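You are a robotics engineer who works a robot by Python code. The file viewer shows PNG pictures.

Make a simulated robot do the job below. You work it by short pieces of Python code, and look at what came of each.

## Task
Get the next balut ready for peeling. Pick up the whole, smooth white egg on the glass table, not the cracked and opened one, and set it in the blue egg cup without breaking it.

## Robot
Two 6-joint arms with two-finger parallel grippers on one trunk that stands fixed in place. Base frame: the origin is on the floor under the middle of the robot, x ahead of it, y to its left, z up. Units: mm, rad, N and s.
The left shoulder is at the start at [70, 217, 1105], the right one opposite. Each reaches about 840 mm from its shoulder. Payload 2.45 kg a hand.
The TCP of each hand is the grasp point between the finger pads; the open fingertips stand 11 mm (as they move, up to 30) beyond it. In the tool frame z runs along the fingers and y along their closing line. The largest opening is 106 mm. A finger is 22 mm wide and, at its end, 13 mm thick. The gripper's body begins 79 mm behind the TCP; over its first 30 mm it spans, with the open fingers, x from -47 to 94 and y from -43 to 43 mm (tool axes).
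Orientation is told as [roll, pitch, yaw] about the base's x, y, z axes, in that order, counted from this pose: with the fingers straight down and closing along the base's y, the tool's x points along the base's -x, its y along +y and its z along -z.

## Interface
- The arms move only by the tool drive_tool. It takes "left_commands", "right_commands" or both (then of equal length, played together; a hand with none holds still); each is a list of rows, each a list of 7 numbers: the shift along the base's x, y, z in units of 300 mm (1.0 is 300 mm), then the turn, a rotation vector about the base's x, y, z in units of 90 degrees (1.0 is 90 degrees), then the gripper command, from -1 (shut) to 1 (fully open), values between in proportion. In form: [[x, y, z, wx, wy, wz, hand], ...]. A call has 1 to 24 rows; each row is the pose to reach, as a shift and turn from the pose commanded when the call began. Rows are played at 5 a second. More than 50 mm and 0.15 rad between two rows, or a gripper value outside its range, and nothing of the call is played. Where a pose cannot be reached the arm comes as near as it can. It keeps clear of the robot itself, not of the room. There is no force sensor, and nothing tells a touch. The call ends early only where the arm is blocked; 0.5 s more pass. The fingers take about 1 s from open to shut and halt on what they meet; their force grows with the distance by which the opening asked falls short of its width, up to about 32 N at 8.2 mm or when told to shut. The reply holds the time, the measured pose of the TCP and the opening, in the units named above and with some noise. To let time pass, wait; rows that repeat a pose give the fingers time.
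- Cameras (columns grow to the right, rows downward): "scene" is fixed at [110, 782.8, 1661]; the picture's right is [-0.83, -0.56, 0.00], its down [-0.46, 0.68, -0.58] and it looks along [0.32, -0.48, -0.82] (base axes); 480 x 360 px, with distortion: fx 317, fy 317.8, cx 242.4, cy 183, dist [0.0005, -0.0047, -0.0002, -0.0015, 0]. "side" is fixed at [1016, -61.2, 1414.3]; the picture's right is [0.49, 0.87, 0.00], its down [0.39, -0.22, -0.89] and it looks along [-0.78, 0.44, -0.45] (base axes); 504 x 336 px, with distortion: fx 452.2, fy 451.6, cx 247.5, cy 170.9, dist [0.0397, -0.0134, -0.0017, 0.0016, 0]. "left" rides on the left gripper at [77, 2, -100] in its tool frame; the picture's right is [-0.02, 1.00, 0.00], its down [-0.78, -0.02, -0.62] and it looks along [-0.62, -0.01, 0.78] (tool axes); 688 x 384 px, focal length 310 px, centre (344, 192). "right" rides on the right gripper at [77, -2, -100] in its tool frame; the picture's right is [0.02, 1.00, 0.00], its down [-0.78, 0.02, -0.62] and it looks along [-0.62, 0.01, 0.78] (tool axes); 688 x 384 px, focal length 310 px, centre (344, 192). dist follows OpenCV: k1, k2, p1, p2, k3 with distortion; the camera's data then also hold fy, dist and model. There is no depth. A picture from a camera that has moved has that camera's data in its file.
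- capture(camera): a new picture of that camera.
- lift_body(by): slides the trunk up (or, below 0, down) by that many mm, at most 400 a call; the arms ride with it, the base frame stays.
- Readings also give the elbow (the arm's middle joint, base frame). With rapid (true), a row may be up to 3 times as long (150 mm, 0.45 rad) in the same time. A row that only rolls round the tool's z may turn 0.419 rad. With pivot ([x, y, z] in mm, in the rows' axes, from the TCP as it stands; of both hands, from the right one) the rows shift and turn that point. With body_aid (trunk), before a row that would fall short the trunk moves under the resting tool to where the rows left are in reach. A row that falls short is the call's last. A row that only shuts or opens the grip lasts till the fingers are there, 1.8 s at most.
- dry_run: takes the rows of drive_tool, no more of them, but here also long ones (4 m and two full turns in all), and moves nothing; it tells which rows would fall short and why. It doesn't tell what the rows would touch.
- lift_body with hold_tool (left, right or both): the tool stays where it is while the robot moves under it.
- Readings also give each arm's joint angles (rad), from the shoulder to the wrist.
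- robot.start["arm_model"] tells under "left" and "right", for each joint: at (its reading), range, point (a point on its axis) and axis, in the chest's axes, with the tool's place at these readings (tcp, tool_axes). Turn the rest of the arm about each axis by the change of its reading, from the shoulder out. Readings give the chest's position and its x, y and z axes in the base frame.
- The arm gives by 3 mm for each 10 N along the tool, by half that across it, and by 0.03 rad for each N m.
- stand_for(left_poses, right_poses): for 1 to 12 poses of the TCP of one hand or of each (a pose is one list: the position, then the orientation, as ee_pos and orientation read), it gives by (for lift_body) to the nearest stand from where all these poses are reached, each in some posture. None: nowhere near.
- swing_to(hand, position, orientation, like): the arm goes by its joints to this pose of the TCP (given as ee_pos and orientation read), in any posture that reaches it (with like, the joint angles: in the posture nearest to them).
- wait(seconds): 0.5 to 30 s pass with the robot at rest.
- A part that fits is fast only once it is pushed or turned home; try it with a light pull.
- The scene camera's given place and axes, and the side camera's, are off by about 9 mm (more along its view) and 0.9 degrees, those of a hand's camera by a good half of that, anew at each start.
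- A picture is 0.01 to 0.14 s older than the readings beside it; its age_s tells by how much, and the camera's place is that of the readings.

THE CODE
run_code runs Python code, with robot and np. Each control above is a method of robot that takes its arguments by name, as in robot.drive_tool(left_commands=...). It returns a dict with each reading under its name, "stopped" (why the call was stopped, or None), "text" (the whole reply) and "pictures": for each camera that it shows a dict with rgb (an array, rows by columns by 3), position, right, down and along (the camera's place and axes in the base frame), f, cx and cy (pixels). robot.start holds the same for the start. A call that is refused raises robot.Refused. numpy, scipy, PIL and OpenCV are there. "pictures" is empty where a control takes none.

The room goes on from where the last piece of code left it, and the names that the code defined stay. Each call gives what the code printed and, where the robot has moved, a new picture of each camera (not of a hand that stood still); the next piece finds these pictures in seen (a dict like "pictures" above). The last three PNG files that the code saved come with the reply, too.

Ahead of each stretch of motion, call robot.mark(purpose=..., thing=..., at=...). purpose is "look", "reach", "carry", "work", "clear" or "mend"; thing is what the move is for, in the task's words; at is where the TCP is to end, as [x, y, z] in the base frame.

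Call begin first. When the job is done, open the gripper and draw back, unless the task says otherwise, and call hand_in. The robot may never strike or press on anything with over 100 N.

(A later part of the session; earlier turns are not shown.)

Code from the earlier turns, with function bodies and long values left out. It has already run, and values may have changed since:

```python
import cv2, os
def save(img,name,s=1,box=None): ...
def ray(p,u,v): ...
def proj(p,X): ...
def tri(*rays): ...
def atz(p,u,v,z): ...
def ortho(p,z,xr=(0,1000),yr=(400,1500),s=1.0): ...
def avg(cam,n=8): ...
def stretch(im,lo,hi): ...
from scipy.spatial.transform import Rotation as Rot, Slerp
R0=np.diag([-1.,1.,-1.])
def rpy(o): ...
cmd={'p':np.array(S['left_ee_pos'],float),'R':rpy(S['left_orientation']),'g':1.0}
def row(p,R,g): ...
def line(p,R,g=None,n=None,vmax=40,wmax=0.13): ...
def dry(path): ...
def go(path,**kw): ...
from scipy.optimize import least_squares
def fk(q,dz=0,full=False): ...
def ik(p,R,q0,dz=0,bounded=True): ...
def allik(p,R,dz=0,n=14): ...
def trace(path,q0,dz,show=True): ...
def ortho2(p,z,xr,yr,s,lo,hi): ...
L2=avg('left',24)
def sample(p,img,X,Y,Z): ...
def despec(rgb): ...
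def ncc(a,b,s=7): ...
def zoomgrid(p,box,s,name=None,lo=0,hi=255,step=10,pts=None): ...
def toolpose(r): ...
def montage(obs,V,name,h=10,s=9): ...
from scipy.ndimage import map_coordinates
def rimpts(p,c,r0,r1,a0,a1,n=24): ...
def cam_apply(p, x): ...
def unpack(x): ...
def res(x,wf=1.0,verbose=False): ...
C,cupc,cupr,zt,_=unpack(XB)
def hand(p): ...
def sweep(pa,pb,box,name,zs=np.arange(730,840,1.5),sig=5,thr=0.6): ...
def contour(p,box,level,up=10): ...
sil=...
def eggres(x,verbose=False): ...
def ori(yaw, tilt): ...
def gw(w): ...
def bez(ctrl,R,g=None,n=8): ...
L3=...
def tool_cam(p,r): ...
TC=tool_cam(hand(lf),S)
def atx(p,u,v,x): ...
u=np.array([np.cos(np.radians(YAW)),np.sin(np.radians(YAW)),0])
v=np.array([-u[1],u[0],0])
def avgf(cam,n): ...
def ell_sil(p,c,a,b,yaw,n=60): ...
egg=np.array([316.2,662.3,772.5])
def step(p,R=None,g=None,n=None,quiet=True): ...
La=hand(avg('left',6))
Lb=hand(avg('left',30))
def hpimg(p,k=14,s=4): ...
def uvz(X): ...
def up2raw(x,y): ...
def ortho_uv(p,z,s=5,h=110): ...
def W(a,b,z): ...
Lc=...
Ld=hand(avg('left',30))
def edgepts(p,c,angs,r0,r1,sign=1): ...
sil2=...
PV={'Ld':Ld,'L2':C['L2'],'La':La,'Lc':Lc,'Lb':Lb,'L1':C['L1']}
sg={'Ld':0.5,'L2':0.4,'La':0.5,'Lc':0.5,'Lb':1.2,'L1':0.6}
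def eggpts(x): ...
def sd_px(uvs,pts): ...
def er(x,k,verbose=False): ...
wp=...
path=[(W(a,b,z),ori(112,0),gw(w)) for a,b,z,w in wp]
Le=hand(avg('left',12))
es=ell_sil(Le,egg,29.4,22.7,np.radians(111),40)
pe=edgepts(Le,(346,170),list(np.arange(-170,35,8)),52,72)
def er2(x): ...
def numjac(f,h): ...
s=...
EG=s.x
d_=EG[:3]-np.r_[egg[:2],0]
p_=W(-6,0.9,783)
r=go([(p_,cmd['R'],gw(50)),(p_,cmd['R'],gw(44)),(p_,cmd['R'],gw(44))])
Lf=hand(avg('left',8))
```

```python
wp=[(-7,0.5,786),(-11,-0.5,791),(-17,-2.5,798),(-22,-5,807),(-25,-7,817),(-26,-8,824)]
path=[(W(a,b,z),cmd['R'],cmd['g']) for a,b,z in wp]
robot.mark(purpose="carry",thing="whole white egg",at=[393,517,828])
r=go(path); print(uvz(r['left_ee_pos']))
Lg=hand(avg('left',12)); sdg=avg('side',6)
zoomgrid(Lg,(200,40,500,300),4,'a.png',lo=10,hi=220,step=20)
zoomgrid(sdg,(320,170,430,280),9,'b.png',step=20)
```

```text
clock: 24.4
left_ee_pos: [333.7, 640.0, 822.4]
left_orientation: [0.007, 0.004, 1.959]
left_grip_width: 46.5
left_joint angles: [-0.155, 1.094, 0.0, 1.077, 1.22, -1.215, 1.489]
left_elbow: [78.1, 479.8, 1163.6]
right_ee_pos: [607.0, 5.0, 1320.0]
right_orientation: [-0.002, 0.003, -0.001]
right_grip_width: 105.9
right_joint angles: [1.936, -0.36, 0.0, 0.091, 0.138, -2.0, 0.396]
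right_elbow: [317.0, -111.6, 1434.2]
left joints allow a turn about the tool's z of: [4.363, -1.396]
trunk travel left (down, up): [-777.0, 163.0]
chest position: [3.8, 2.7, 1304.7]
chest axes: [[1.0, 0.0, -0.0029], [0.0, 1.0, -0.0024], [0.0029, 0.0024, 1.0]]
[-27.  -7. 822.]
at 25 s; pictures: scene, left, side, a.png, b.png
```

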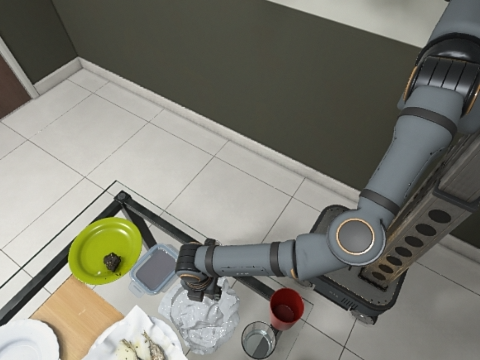

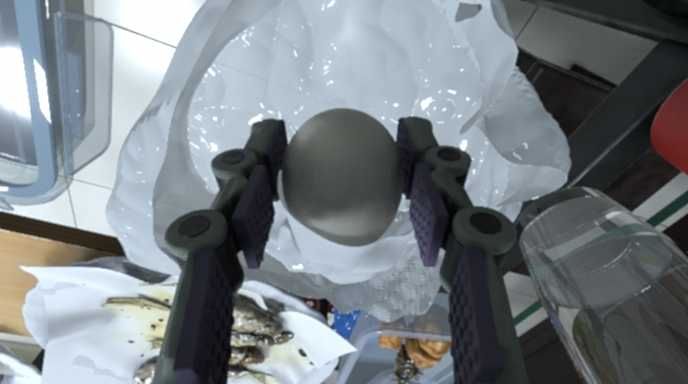

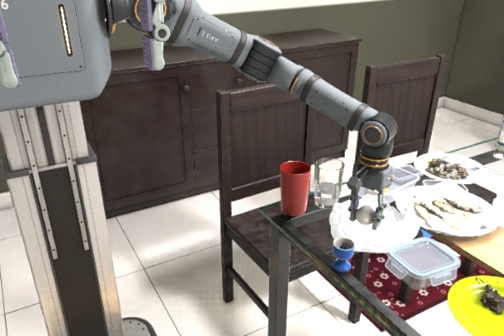

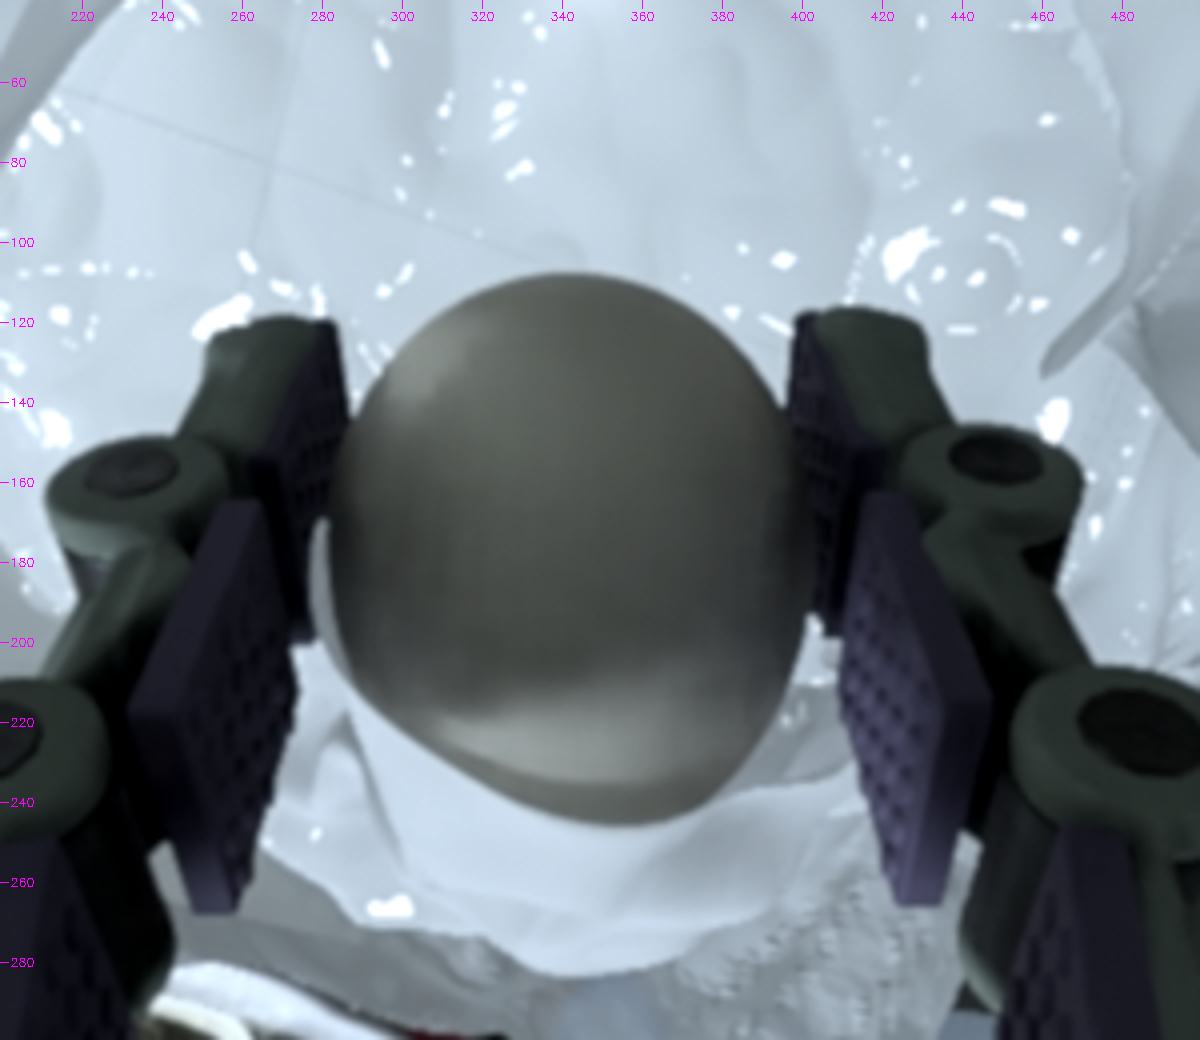

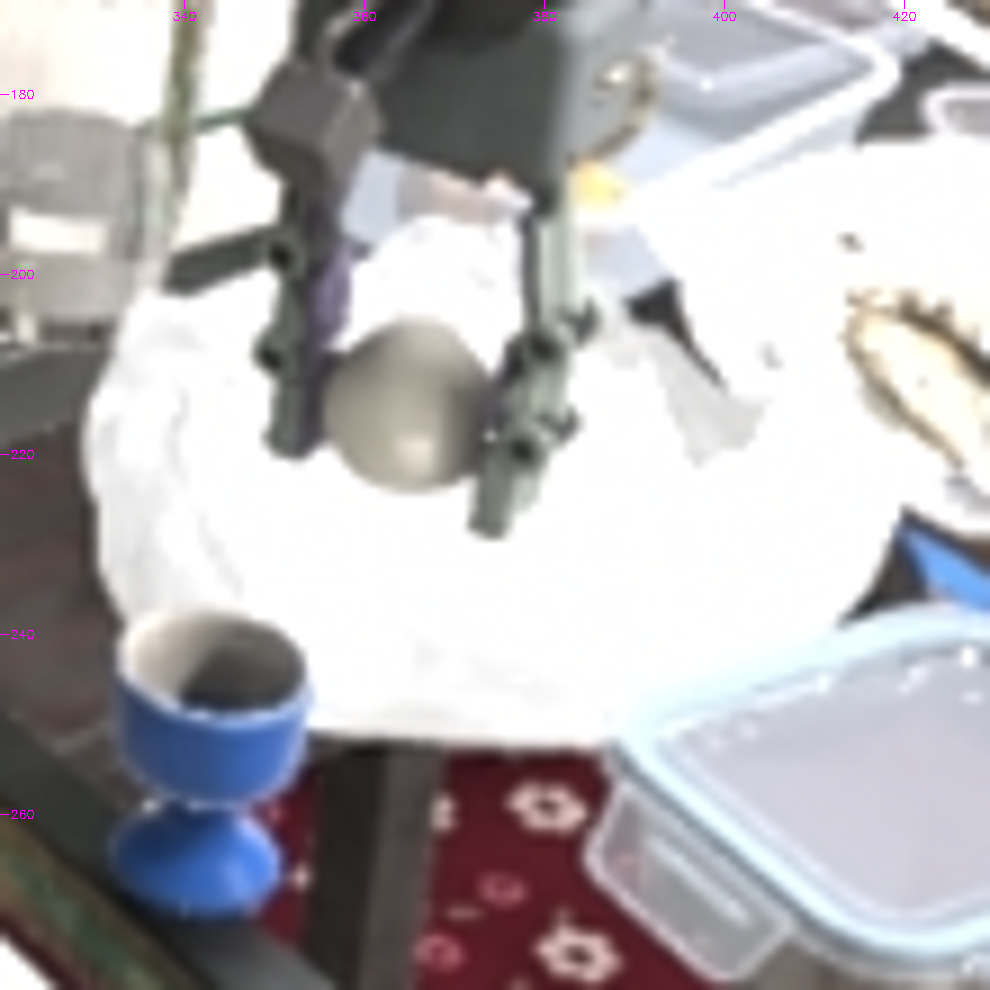

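```python
scg=avg('scene',8)
wp=[(-28,-10,830),(-31,-13,839),(-34,-16,848),(-36,-18,854)]
path=[(W(a,b,z),cmd['R'],cmd['g']) for a,b,z in wp]
d=dry(path)
r=go(path); print(uvz(r['left_ee_pos']))
Lh=hand(avg('left',12)); sch=avg('scene',8)
zoomgrid(Lh,(200,40,500,300),4,'a.png',lo=10,hi=220,step=20)
save(np.hstack([zoomgrid(scg,(150,255,250,360),7,lo=100,hi=225),zoomgrid(sch,(150,255,250,360),7,lo=100,hi=225)]),'c.png')
```

```text
every row is in reach
clock: 25.8
left_ee_pos: [346.4, 633.6, 853.5]
left_orientation: [0.004, 0.006, 1.959]
left_grip_width: 46.1
left_joint angles: [-0.19, 1.173, 0.0, 1.161, 1.281, -1.243, 1.557]
left_elbow: [80.2, 491.5, 1185.4]
right_ee_pos: [607.0, 4.9, 1320.0]
right_orientation: [-0.002, 0.003, -0.001]
right_grip_width: 105.9
right_joint angles: [1.936, -0.36, 0.0, 0.089, 0.138, -2.0, 0.396]
right_elbow: [317.0, -111.6, 1434.2]
left joints allow a turn about the tool's z of: [4.538, -1.396]
trunk travel left (down, up): [-777.0, 163.0]
chest position: [3.7, 2.6, 1304.7]
chest axes: [[1.0, 0.0, -0.0029], [0.0, 1.0, -0.0023], [0.0029, 0.0023, 1.0]]
[-38. -17. 854.]
at 28 s; pictures: scene, left, side, a.png, c.png
```

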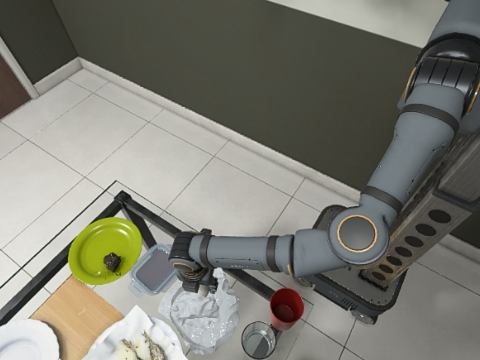

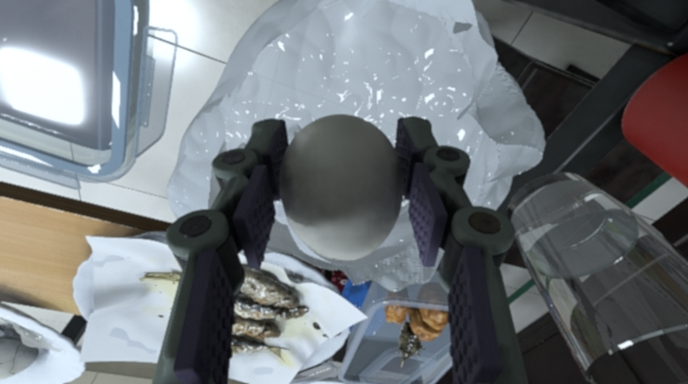

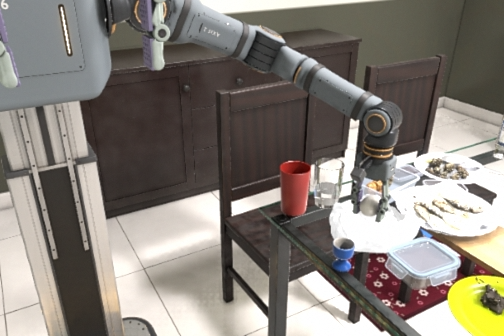

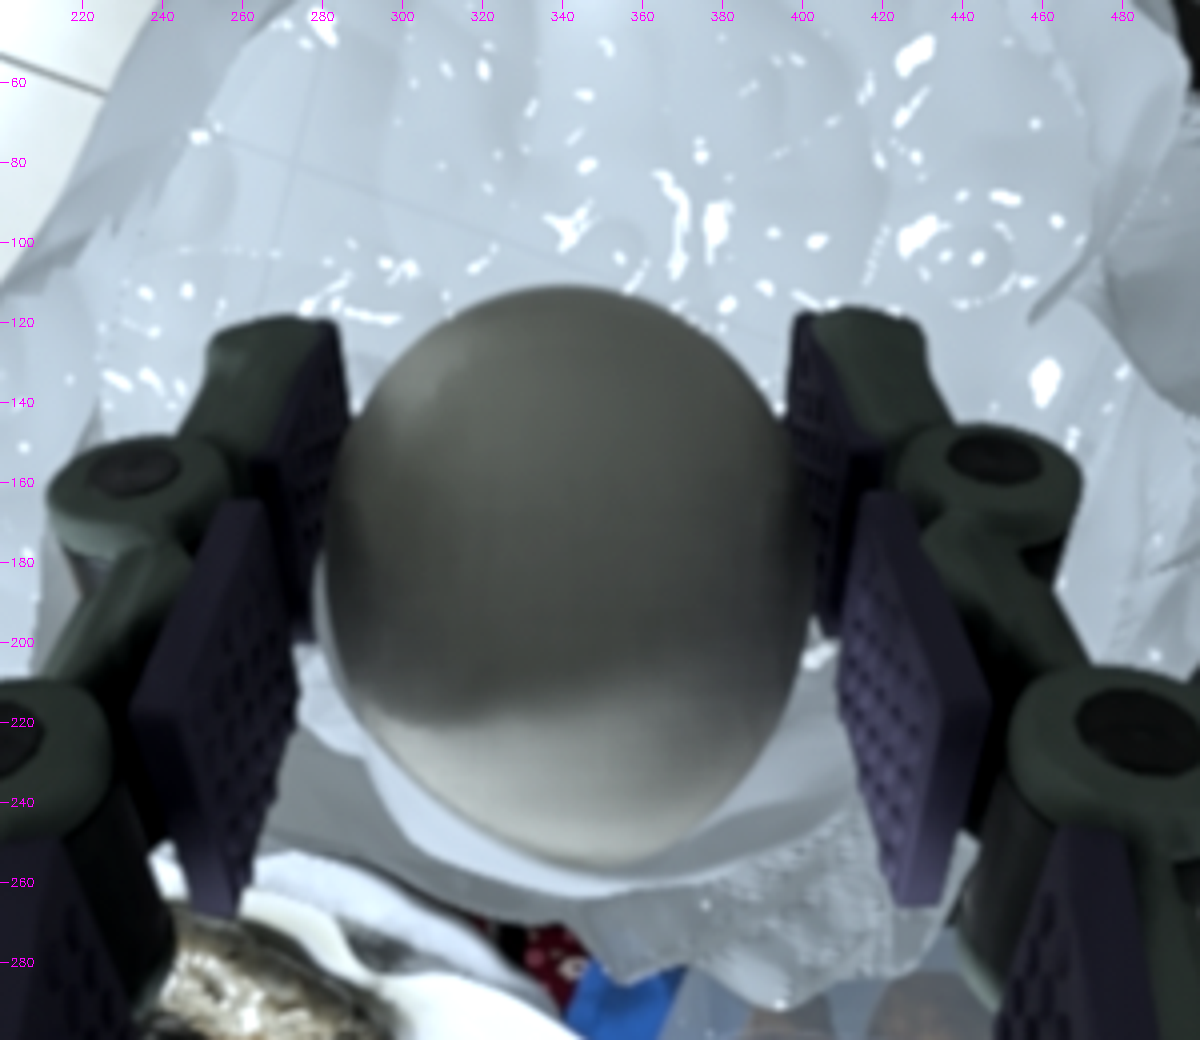

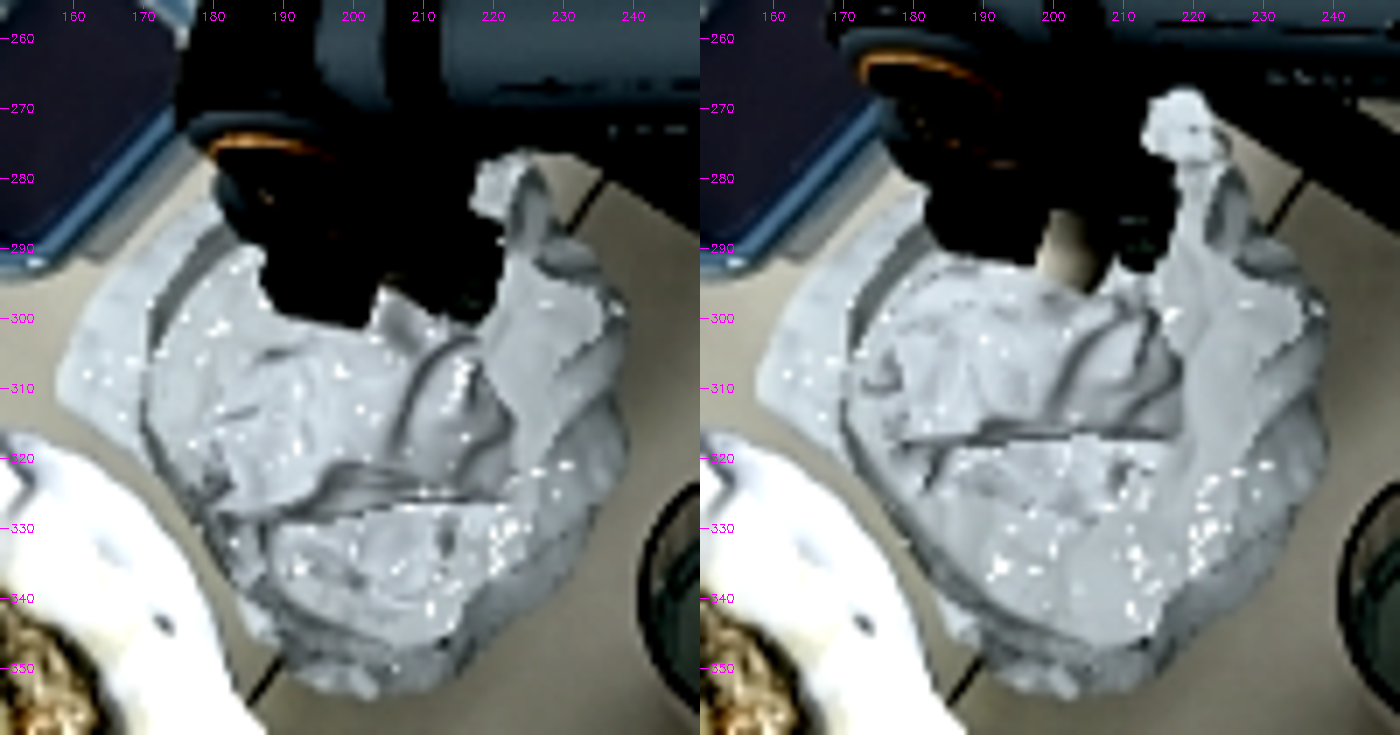

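```python
Lh=hand(avg('left',20)); sdh=avg('side',8)
def fit_inhand(p,rr,c,angs,r0,r1,x0,ab=(30.5,23.0),k=0.1,verbose=True,extra=None):
    pe=edgepts(p,c,angs,r0,r1)
    def f(x):
        P=eggpts(np.r_[x[:7],k]); e=sd_px(proj(p,P),pe)
        out=np.r_[e/0.4,(x[3]-ab[0])/0.7,(x[4]-ab[1])/0.15]
        if extra is not None: out=np.r_[out,extra(P)]
        return out
    s=least_squares(f,x0,jac=numjac(f,[.1,.1,.1,.1,.1,.005,.005]),x_scale=[1,1,1,1,1,.05,.05],max_nfev=30,loss='soft_l1')
    tp,tR=toolpose(rr); x=s.x
    ax=Rot.from_euler('yz',[-x[6],x[5]]).as_matrix()[:,0]
    if verbose: print('cost',round(s.cost,1),'centre tool',tR.T@(x[:3]-tp),'axis tool',tR.T@ax,'ab',x[3:5],'yaw,pitch',np.degrees(x[5:7]),'lowest',eggpts(np.r_[x,k])[:,2].min()-tp[2])
    return x,pe
tp_=np.array(r['left_ee_pos'])
angs=list(np.arange(-145,-34,8))+list(np.arange(20,160,8))
for pit in (-0.3,0,0.3):
    xh,pe=fit_inhand(Lh,r,(341,182),angs,55,80,np.r_[tp_+7*u-[0,0,9],30.5,23,np.radians(112),pit+0.001])
zoomgrid(Lh,(250,90,430,290),6,'a.png',lo=10,hi=230,step=20,pts=pe-0.5)
zoomgrid(sdh,(335,165,415,245),12,'b.png',lo=100,hi=255,step=20)
```

```text
cost 175.6 centre tool [-9.7  -1.53  4.41] axis tool [-0.97  0.12  0.19] ab [30.66 22.99] yaw,pitch [119.53 -11.06] lowest -27.32523180374949
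cost 175.6 centre tool [-9.53 -1.45  4.71] axis tool [-0.98  0.16  0.12] ab [29.86 23.03] yaw,pitch [121.75  -7.2 ] lowest -27.659676367430734
cost 173.2 centre tool [-6.94 -1.86  3.86] axis tool [-0.88  0.33 -0.34] ab [26.64 23.04] yaw,pitch [132.68  19.75] lowest -28.191864213048802
at 28 s; pictures: a.png, b.png
```

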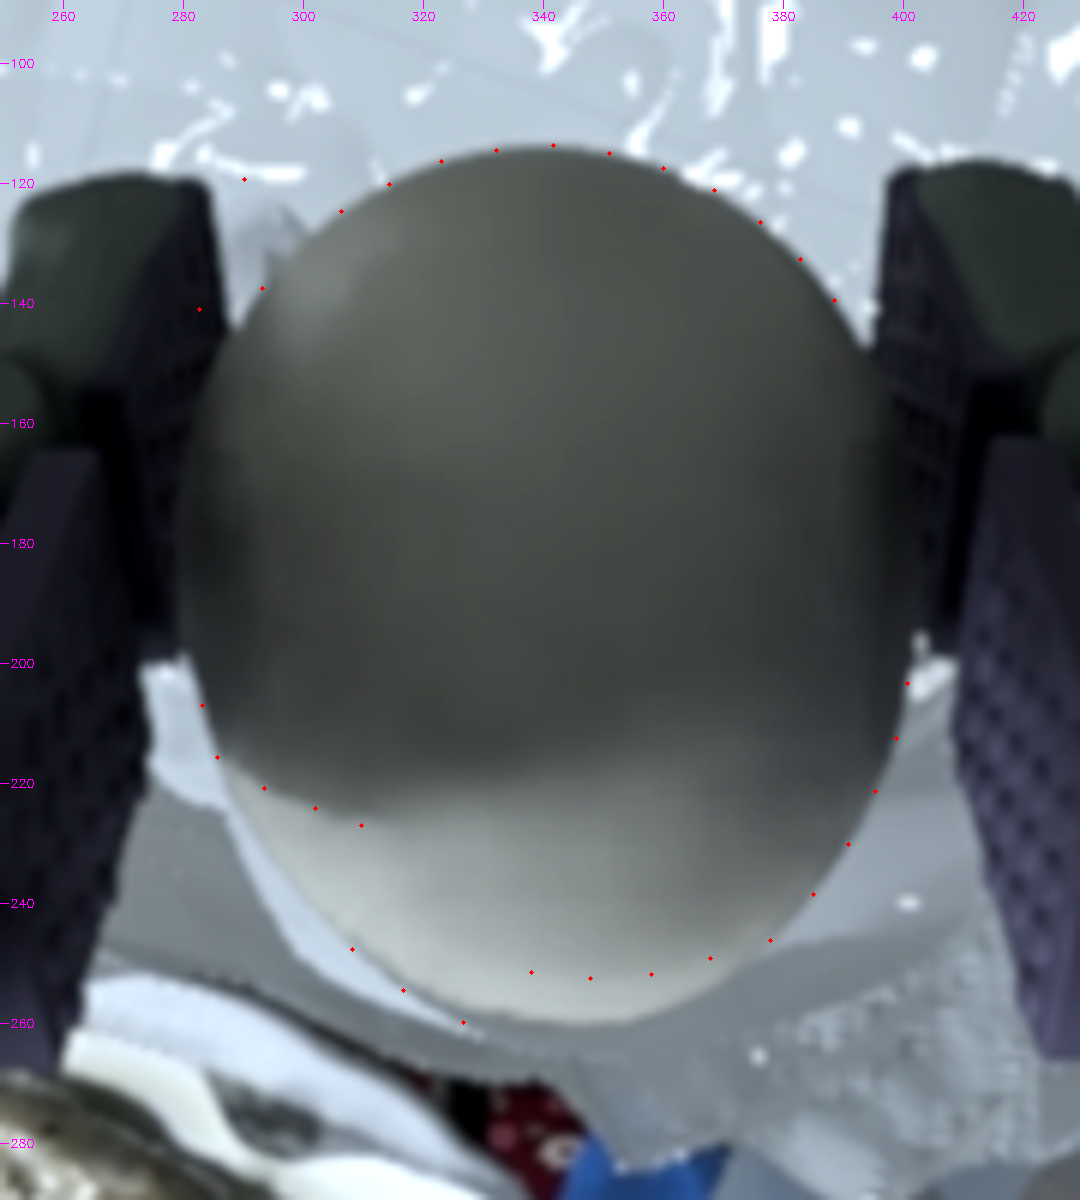

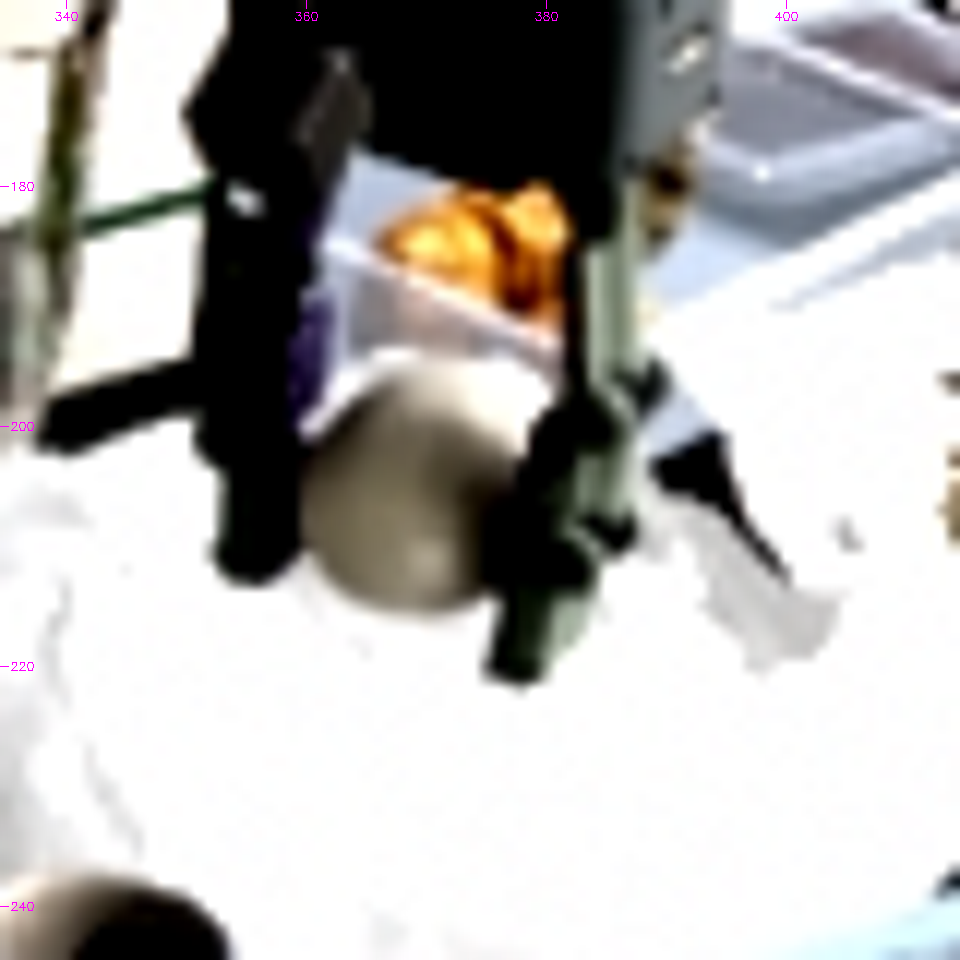

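```python
c1=robot.capture(camera='left'); print(c1['text'])
c2=robot.capture(camera='scene'); c3=robot.capture(camera='side')
Li=hand(c1['pictures']['left'])
zoomgrid(Li,(200,40,500,300),4,'a.png',lo=10,hi=230,step=20)
save(np.hstack([zoomgrid(sch,(150,255,250,360),7,lo=100,hi=225),zoomgrid(c2['pictures']['scene'],(150,255,250,360),7,lo=100,hi=225)]),'c.png')
```

```text
taken
at 28 s; pictures: a.png, c.png
```

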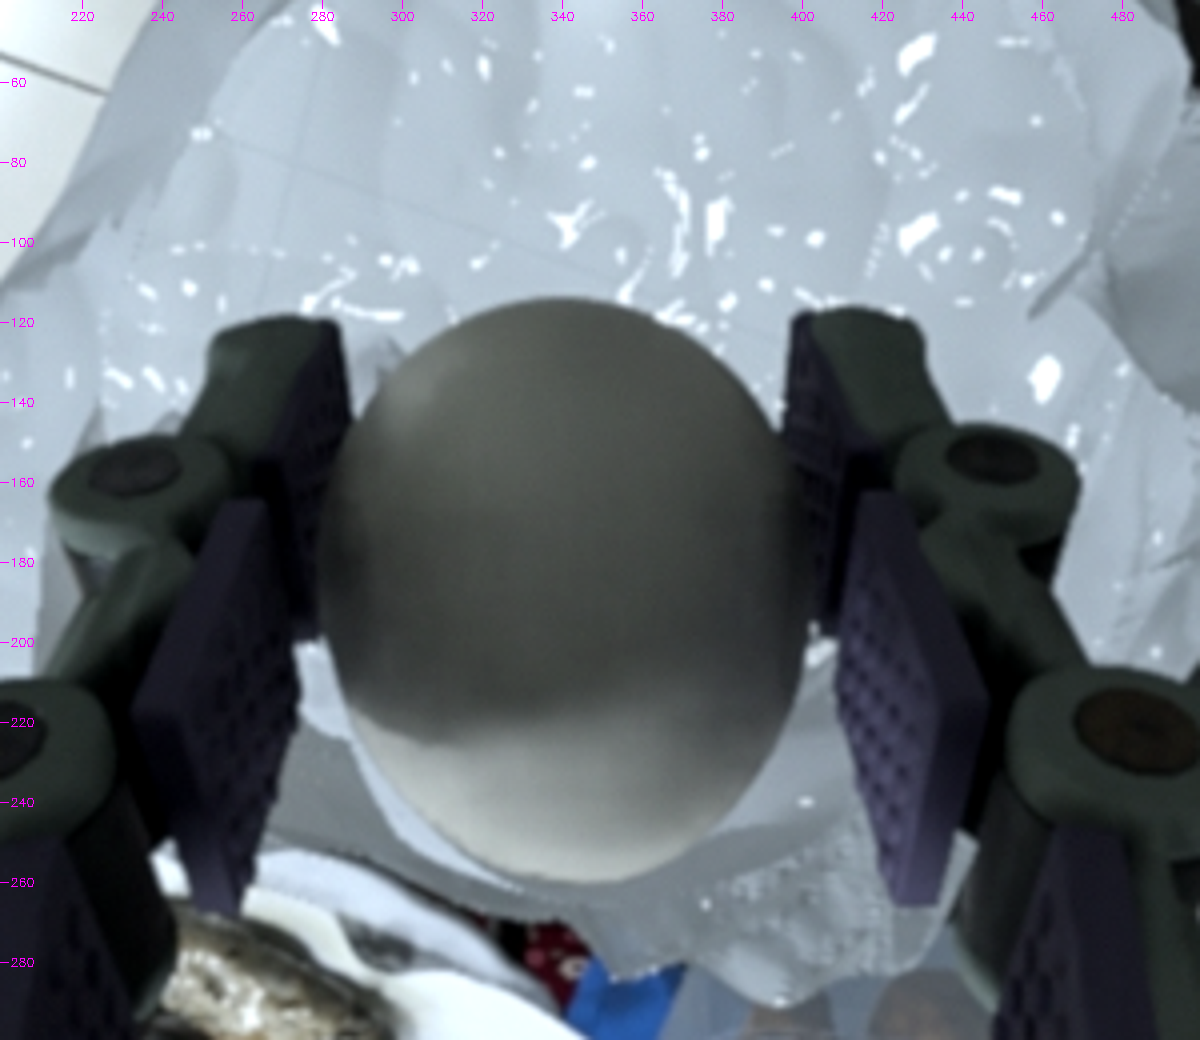

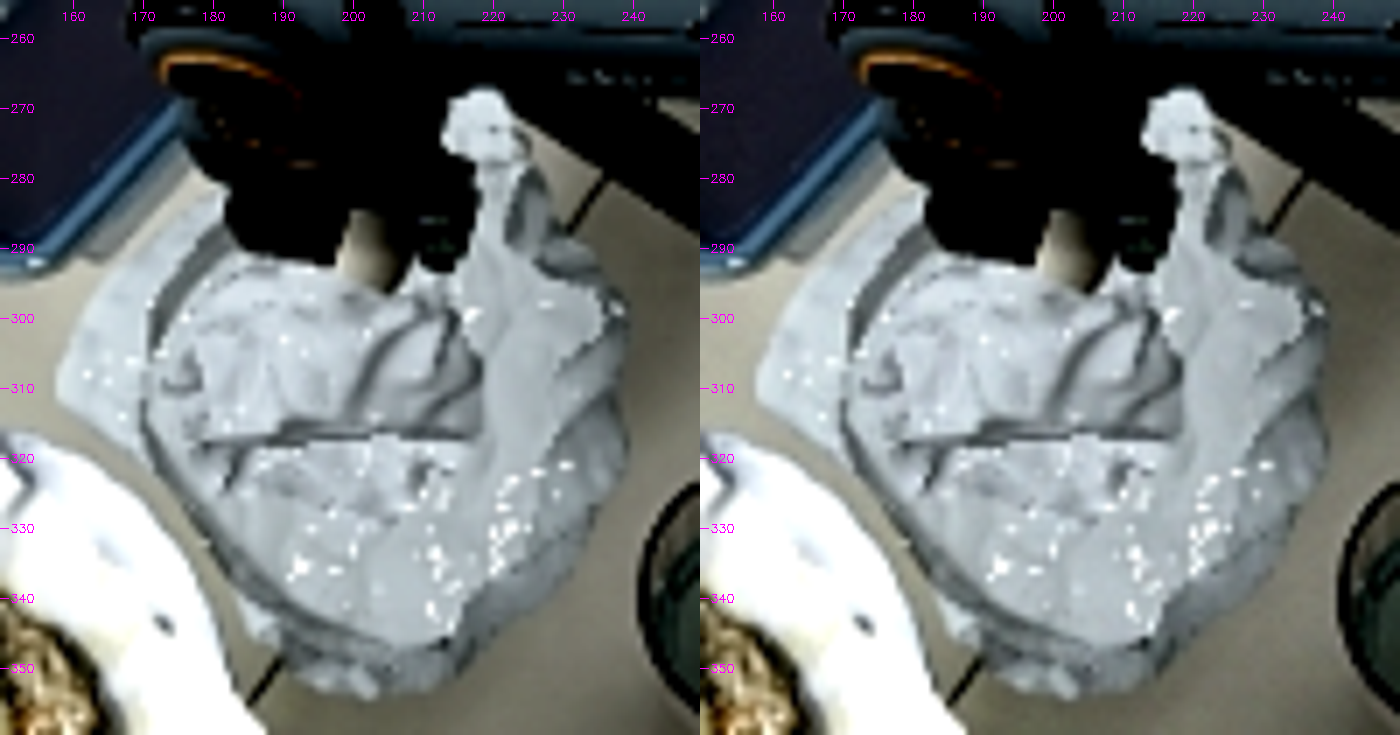

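```python
print(c1.keys())
Li=hand(avg('left',24)); sci=avg('scene',16); sdi=avg('side',12)
def edge1(p,u0,u1,v):
    g=p['rgb'].astype(float).mean(2)[v-2:v+3,u0:u1].mean(0); d=np.abs(np.diff(g)); k=d.argmax(); lo=max(k-2,0); w=d[lo:k+3]
    return u0+1+(w*np.arange(lo,lo+len(w))).sum()/w.sum()
for nm,p in (('Ld46.0',Ld),('Lf46.5',Lf),('Lg46.5',Lg),('Li',Li)): print(nm,edge1(p,392,404,126)-edge1(p,278,290,126))
zoomgrid(Li,(240,100,450,300),7,'a.png',lo=100,hi=215,step=20)
zoomgrid(sdi,(325,170,425,260),12,'b.png',lo=225,hi=255,step=20)
zoomgrid(sci,(160,270,240,345),14,'c.png',lo=120,hi=215,step=10)
```

```text
dict_keys(['stopped', 'text', 'taken', 'pictures'])
Ld46.0 111.98253441854627
Lf46.5 113.22699893845999
Lg46.5 112.71062132348254
Li 111.41994196902573
at 28 s; pictures: a.png, b.png, c.png
```

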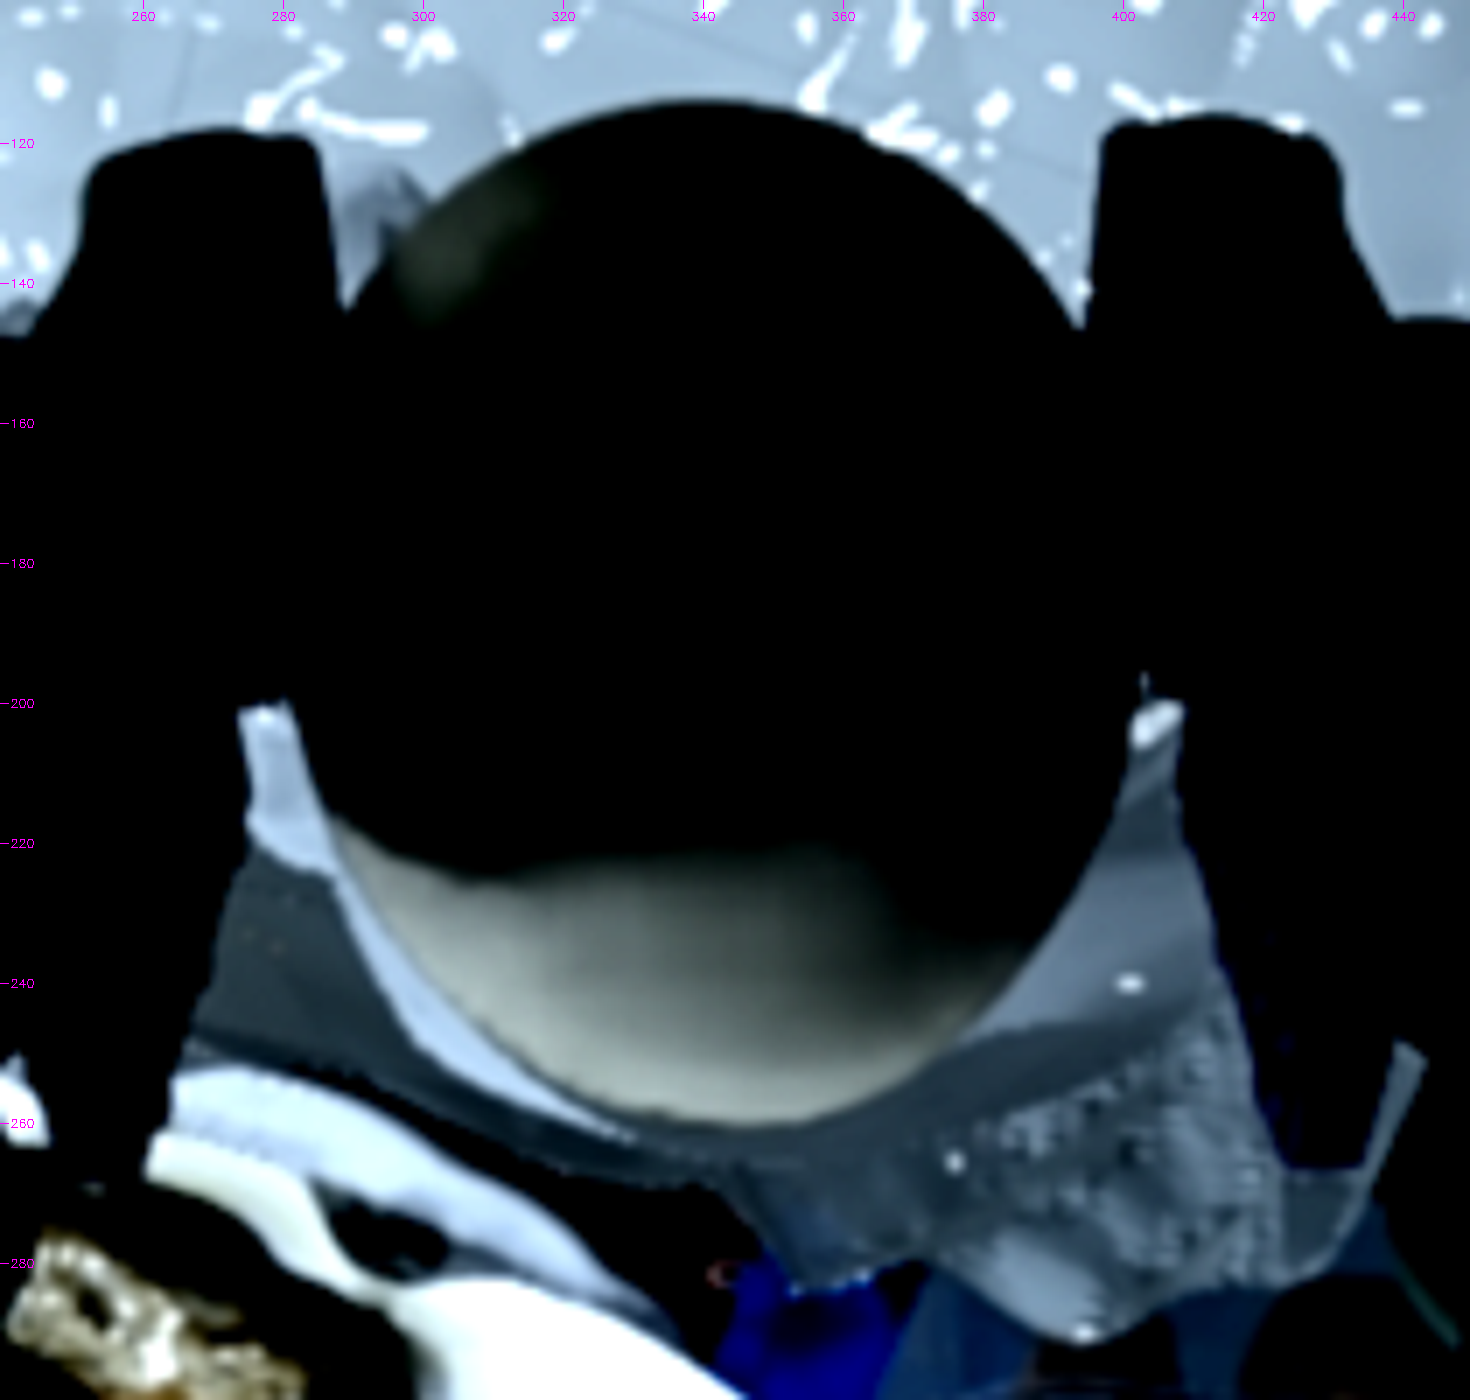

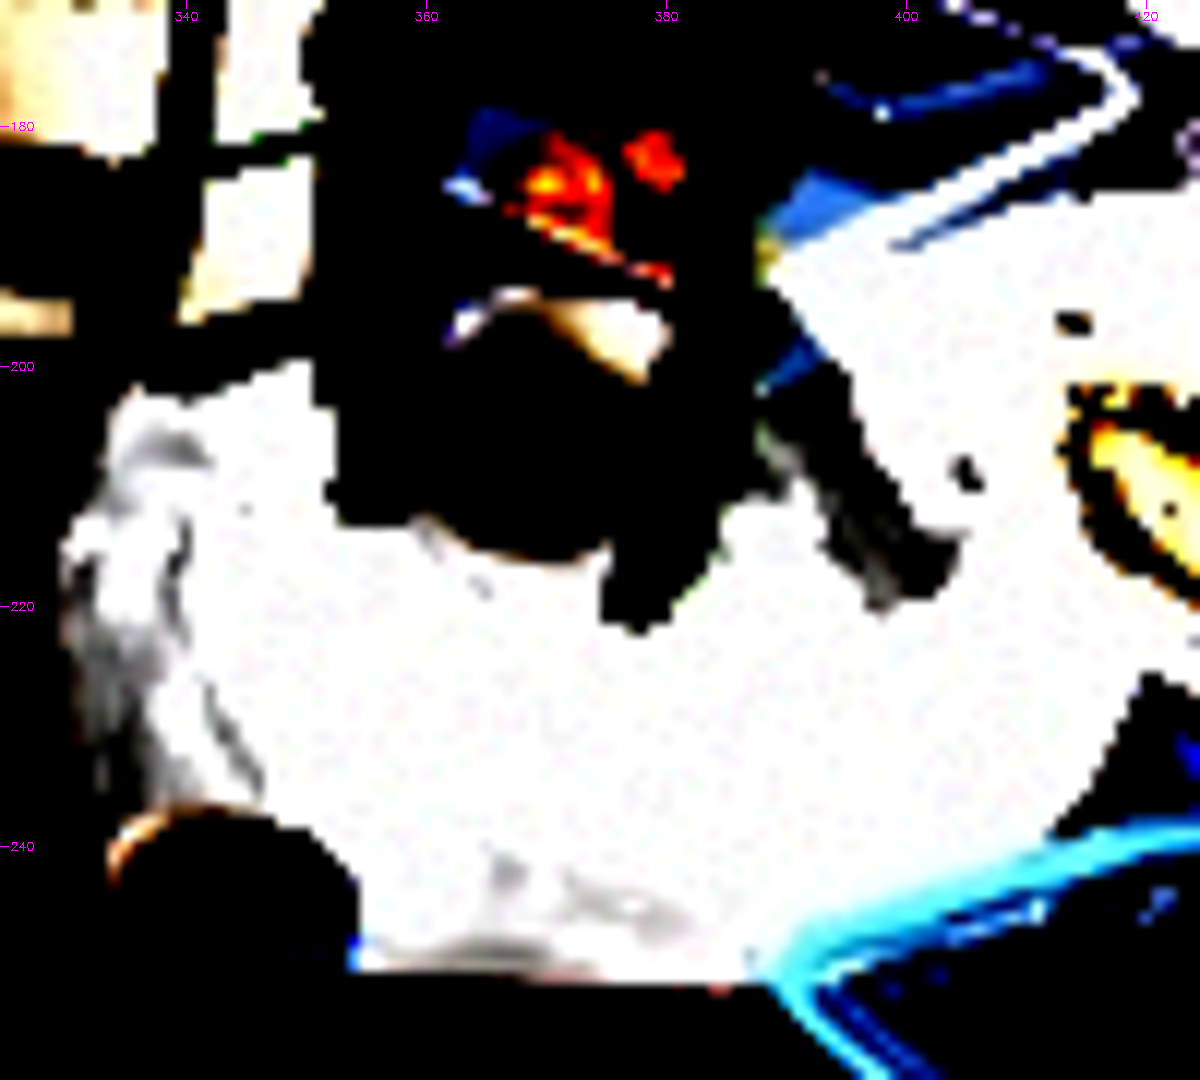

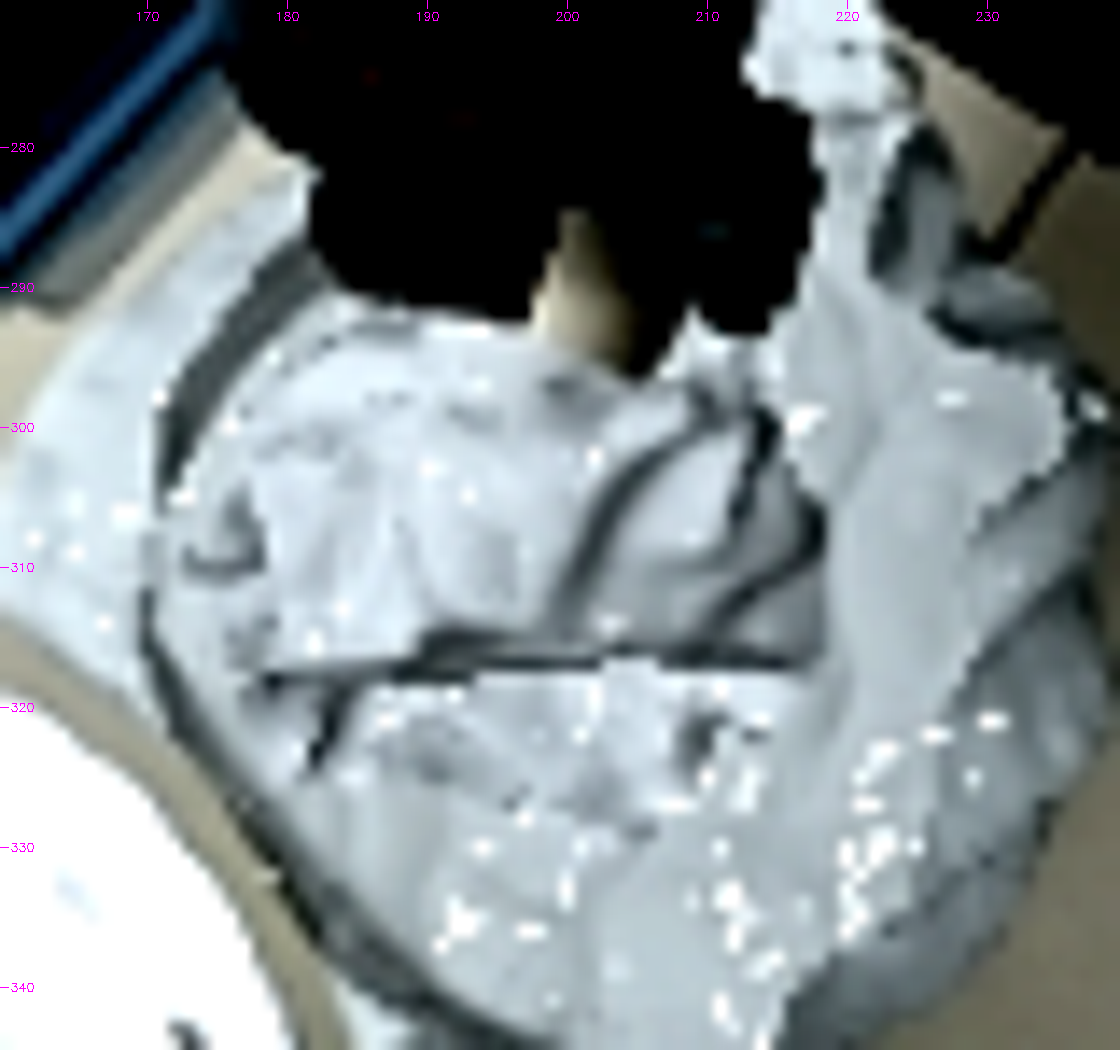

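```python
def eggfit(views,x0,rr,k=0.1,ab=(30.0,23.0),sab=(1.0,0.4),pri=None):
    def f(x):
        P=eggpts(np.r_[x[:7],k]); out=[]
        for p,pe,sg_ in views: out+=list(sd_px(proj(p,P),pe)/sg_)
        out+=[(x[3]-ab[0])/sab[0],(x[4]-ab[1])/sab[1]]
        if pri is not None: out+=list(pri(x,P))
        return np.array(out)
    s=least_squares(f,x0,jac=numjac(f,[.1,.1,.1,.1,.1,.005,.005]),x_scale=[1,1,1,1,1,.05,.05],max_nfev=40,loss='soft_l1')
    tp,tR=toolpose(rr); x=s.x; ax=Rot.from_euler('yz',[-x[6],x[5]]).as_matrix()[:,0]
    print('cost',round(s.cost,1),'centre tool',tR.T@(x[:3]-tp),'axis tool',tR.T@ax,'ab',x[3:5],'yaw,pitch',np.degrees(x[5:7]),'lowest',round(eggpts(np.r_[x,k])[:,2].min()-tp[2],1))
    return x
pe=np.vstack([edgepts(Li,(341,182),list(np.arange(-120,-40,8))+[20,28,36,44],55,75),np.array([(283,207),(290,228),(296,238),(303,246),(312,253),(322,257.5),(333,259.7),(347,260.3),(360,258),(370,253.5)])+0.5])
sdi_c=dict(C['sd']); sdi_c['rgb']=sdi['rgb']
ps=np.array([(360.2,209.5),(362.5,213),(366,215.3),(370,215.8),(373.5,215),(361.5,201.5),(364.5,197.5),(368.5,194.7)])+0.5
for k in (0.1,0.05):
  for pit in (-0.3,0.001,0.3):
    xh=eggfit([(Li,pe,0.5),(sdi_c,ps,0.8)],np.r_[tp_+8*u-[0,0,7],30,23,np.radians(115),pit],r,k=k)
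P=eggpts(np.r_[xh,0.05]); hull=lambda p,P: cv2.convexHull(proj(p,P).astype(np.float32))[:,0]
save(np.hstack([zoomgrid(Li,(250,100,430,280),5,lo=10,hi=230,step=20,pts=hull(Li,P)-0.5),zoomgrid(sdi,(345,180,395,230),18,step=20,pts=hull(sdi_c,P)-0.5)]),'a.png')
```

```text
cost 12.6 centre tool [-10.87  -2.44   3.39] axis tool [-1.   -0.01  0.06] ab [31.59 23.09] yaw,pitch [111.62  -3.81] lowest -26.5
cost 12.6 centre tool [-10.88  -2.44   3.41] axis tool [-1.   -0.01  0.06] ab [31.58 23.09] yaw,pitch [111.62  -3.73] lowest -26.5
cost 12.6 centre tool [-10.88  -2.44   3.42] axis tool [-1.   -0.01  0.06] ab [31.58 23.1 ] yaw,pitch [111.61  -3.71] lowest -26.5
cost 9.7 centre tool [-9.81 -2.4   3.44] axis tool [-1.   -0.01 -0.03] ab [30.23 23.13] yaw,pitch [111.4    1.18] lowest -26.7
cost 9.7 centre tool [-9.81 -2.4   3.44] axis tool [-1.   -0.01 -0.03] ab [30.22 23.13] yaw,pitch [111.4    1.19] lowest -26.7
cost 9.7 centre tool [-9.81 -2.4   3.44] axis tool [-1.   -0.01 -0.03] ab [30.23 23.13] yaw,pitch [111.4    1.18] lowest -26.7
at 28 s; pictures: a.png
```

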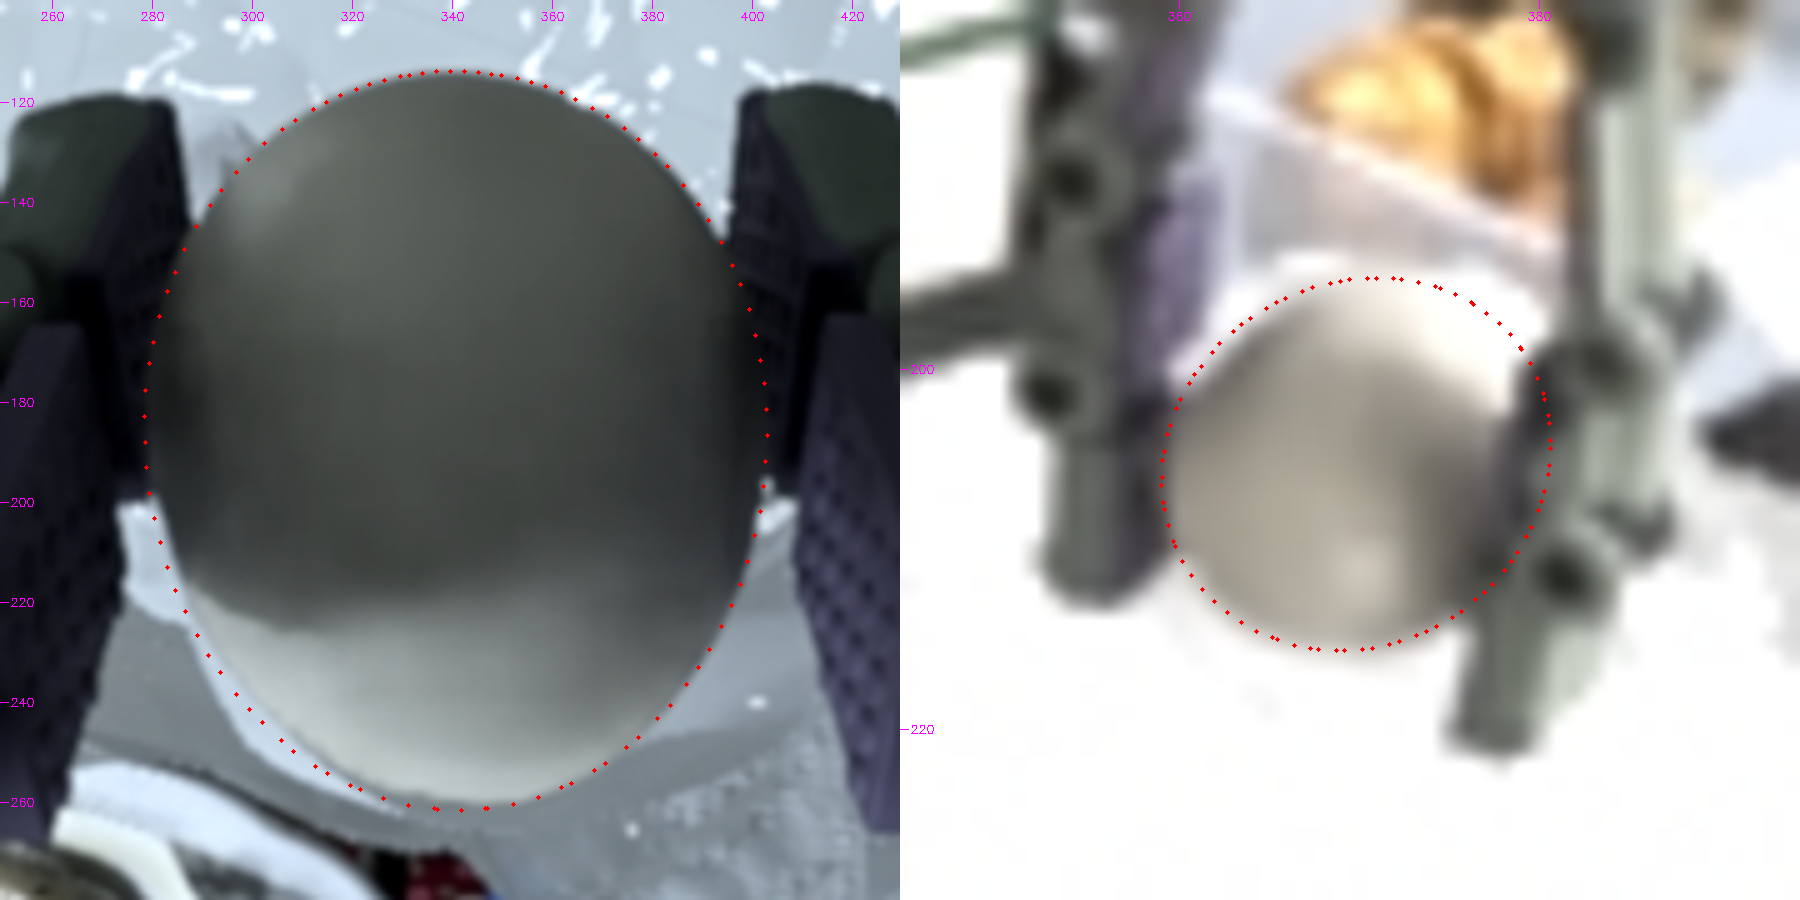

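```python
Bt=np.stack([TC['right'],TC['down'],TC['along']],1)
def tool_from(p):
    B=np.stack([p['right'],p['down'],p['along']],1); tR=B@Bt.T; return p['position']-tR@TC['position'],tR
def pseudo(p):
    tp,tR=tool_from(p); return {'left_ee_pos':tp,'left_orientation':Rot.from_matrix(tR@R0.T).as_euler('xyz')}
print(pseudo(Li),pseudo(Lf),pseudo(Le),pseudo(Lg),cmd['p'])
for k in (0.1,0.05,0.0):
    xh=eggfit([(Li,pe,0.5),(sdi_c,ps,0.8)],xh,pseudo(Li),k=k)
pf=np.vstack([edgepts(Lf,(343,170),list(np.arange(-135,-40,8)),55,75),np.array([(283.5,172),(301,228),(312,239),(330,247),(360,245),(375,236)])+0.5])
for k in (0.1,0.05,0.0):
    xf=eggfit([(Lf,pf,0.5)],EG,pseudo(Lf),k=k,ab=(30.3,23.1),sab=(0.5,0.1)); print(xf[2]-23.1)
```

```text
{'left_ee_pos': array([348.34, 637.05, 853.91]), 'left_orientation': array([0.01, 0.01, 1.96])} {'left_ee_pos': array([319.55, 657.53, 782.14]), 'left_orientation': array([0.01, 0.01, 1.96])} {'left_ee_pos': array([318.87, 658.18, 781.71]), 'left_orientation': array([0.  , 0.  , 1.96])} {'left_ee_pos': array([336.23, 642.4 , 822.9 ]), 'left_orientation': array([0.01, 0.01, 1.96])} [346.84 636.19 854.  ]
cost 12.6 centre tool [-8.43  0.65  3.85] axis tool [-1.   -0.01  0.06] ab [31.59 23.09] yaw,pitch [111.61  -3.77] lowest -26.9
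cost 9.7 centre tool [-7.35  0.69  3.87] axis tool [-1.   -0.01 -0.03] ab [30.23 23.13] yaw,pitch [111.4    1.19] lowest -27.1
cost 10.3 centre tool [-7.12  0.75  4.36] axis tool [-1.   -0.02 -0.04] ab [29.98 23.13] yaw,pitch [110.91   1.81] lowest -27.5
cost 3.6 centre tool [-7.07  1.21 10.03] axis tool [-0.99 -0.06 -0.09] ab [30.48 23.09] yaw,pitch [108.75   4.55] lowest -33.6
748.9555536715202
cost 3.4 centre tool [-5.99  1.29  9.18] axis tool [-1.   -0.05 -0.02] ab [30.2  23.11] yaw,pitch [109.19   0.9 ] lowest -32.4
749.8143107208514
cost 7.3 centre tool [-4.95  1.37  8.36] axis tool [-1.   -0.05  0.05] ab [30.11 23.11] yaw,pitch [109.33  -3.31] lowest -31.5
750.6456145152596
at 28 s; pictures: none, as the robot has not moved
```

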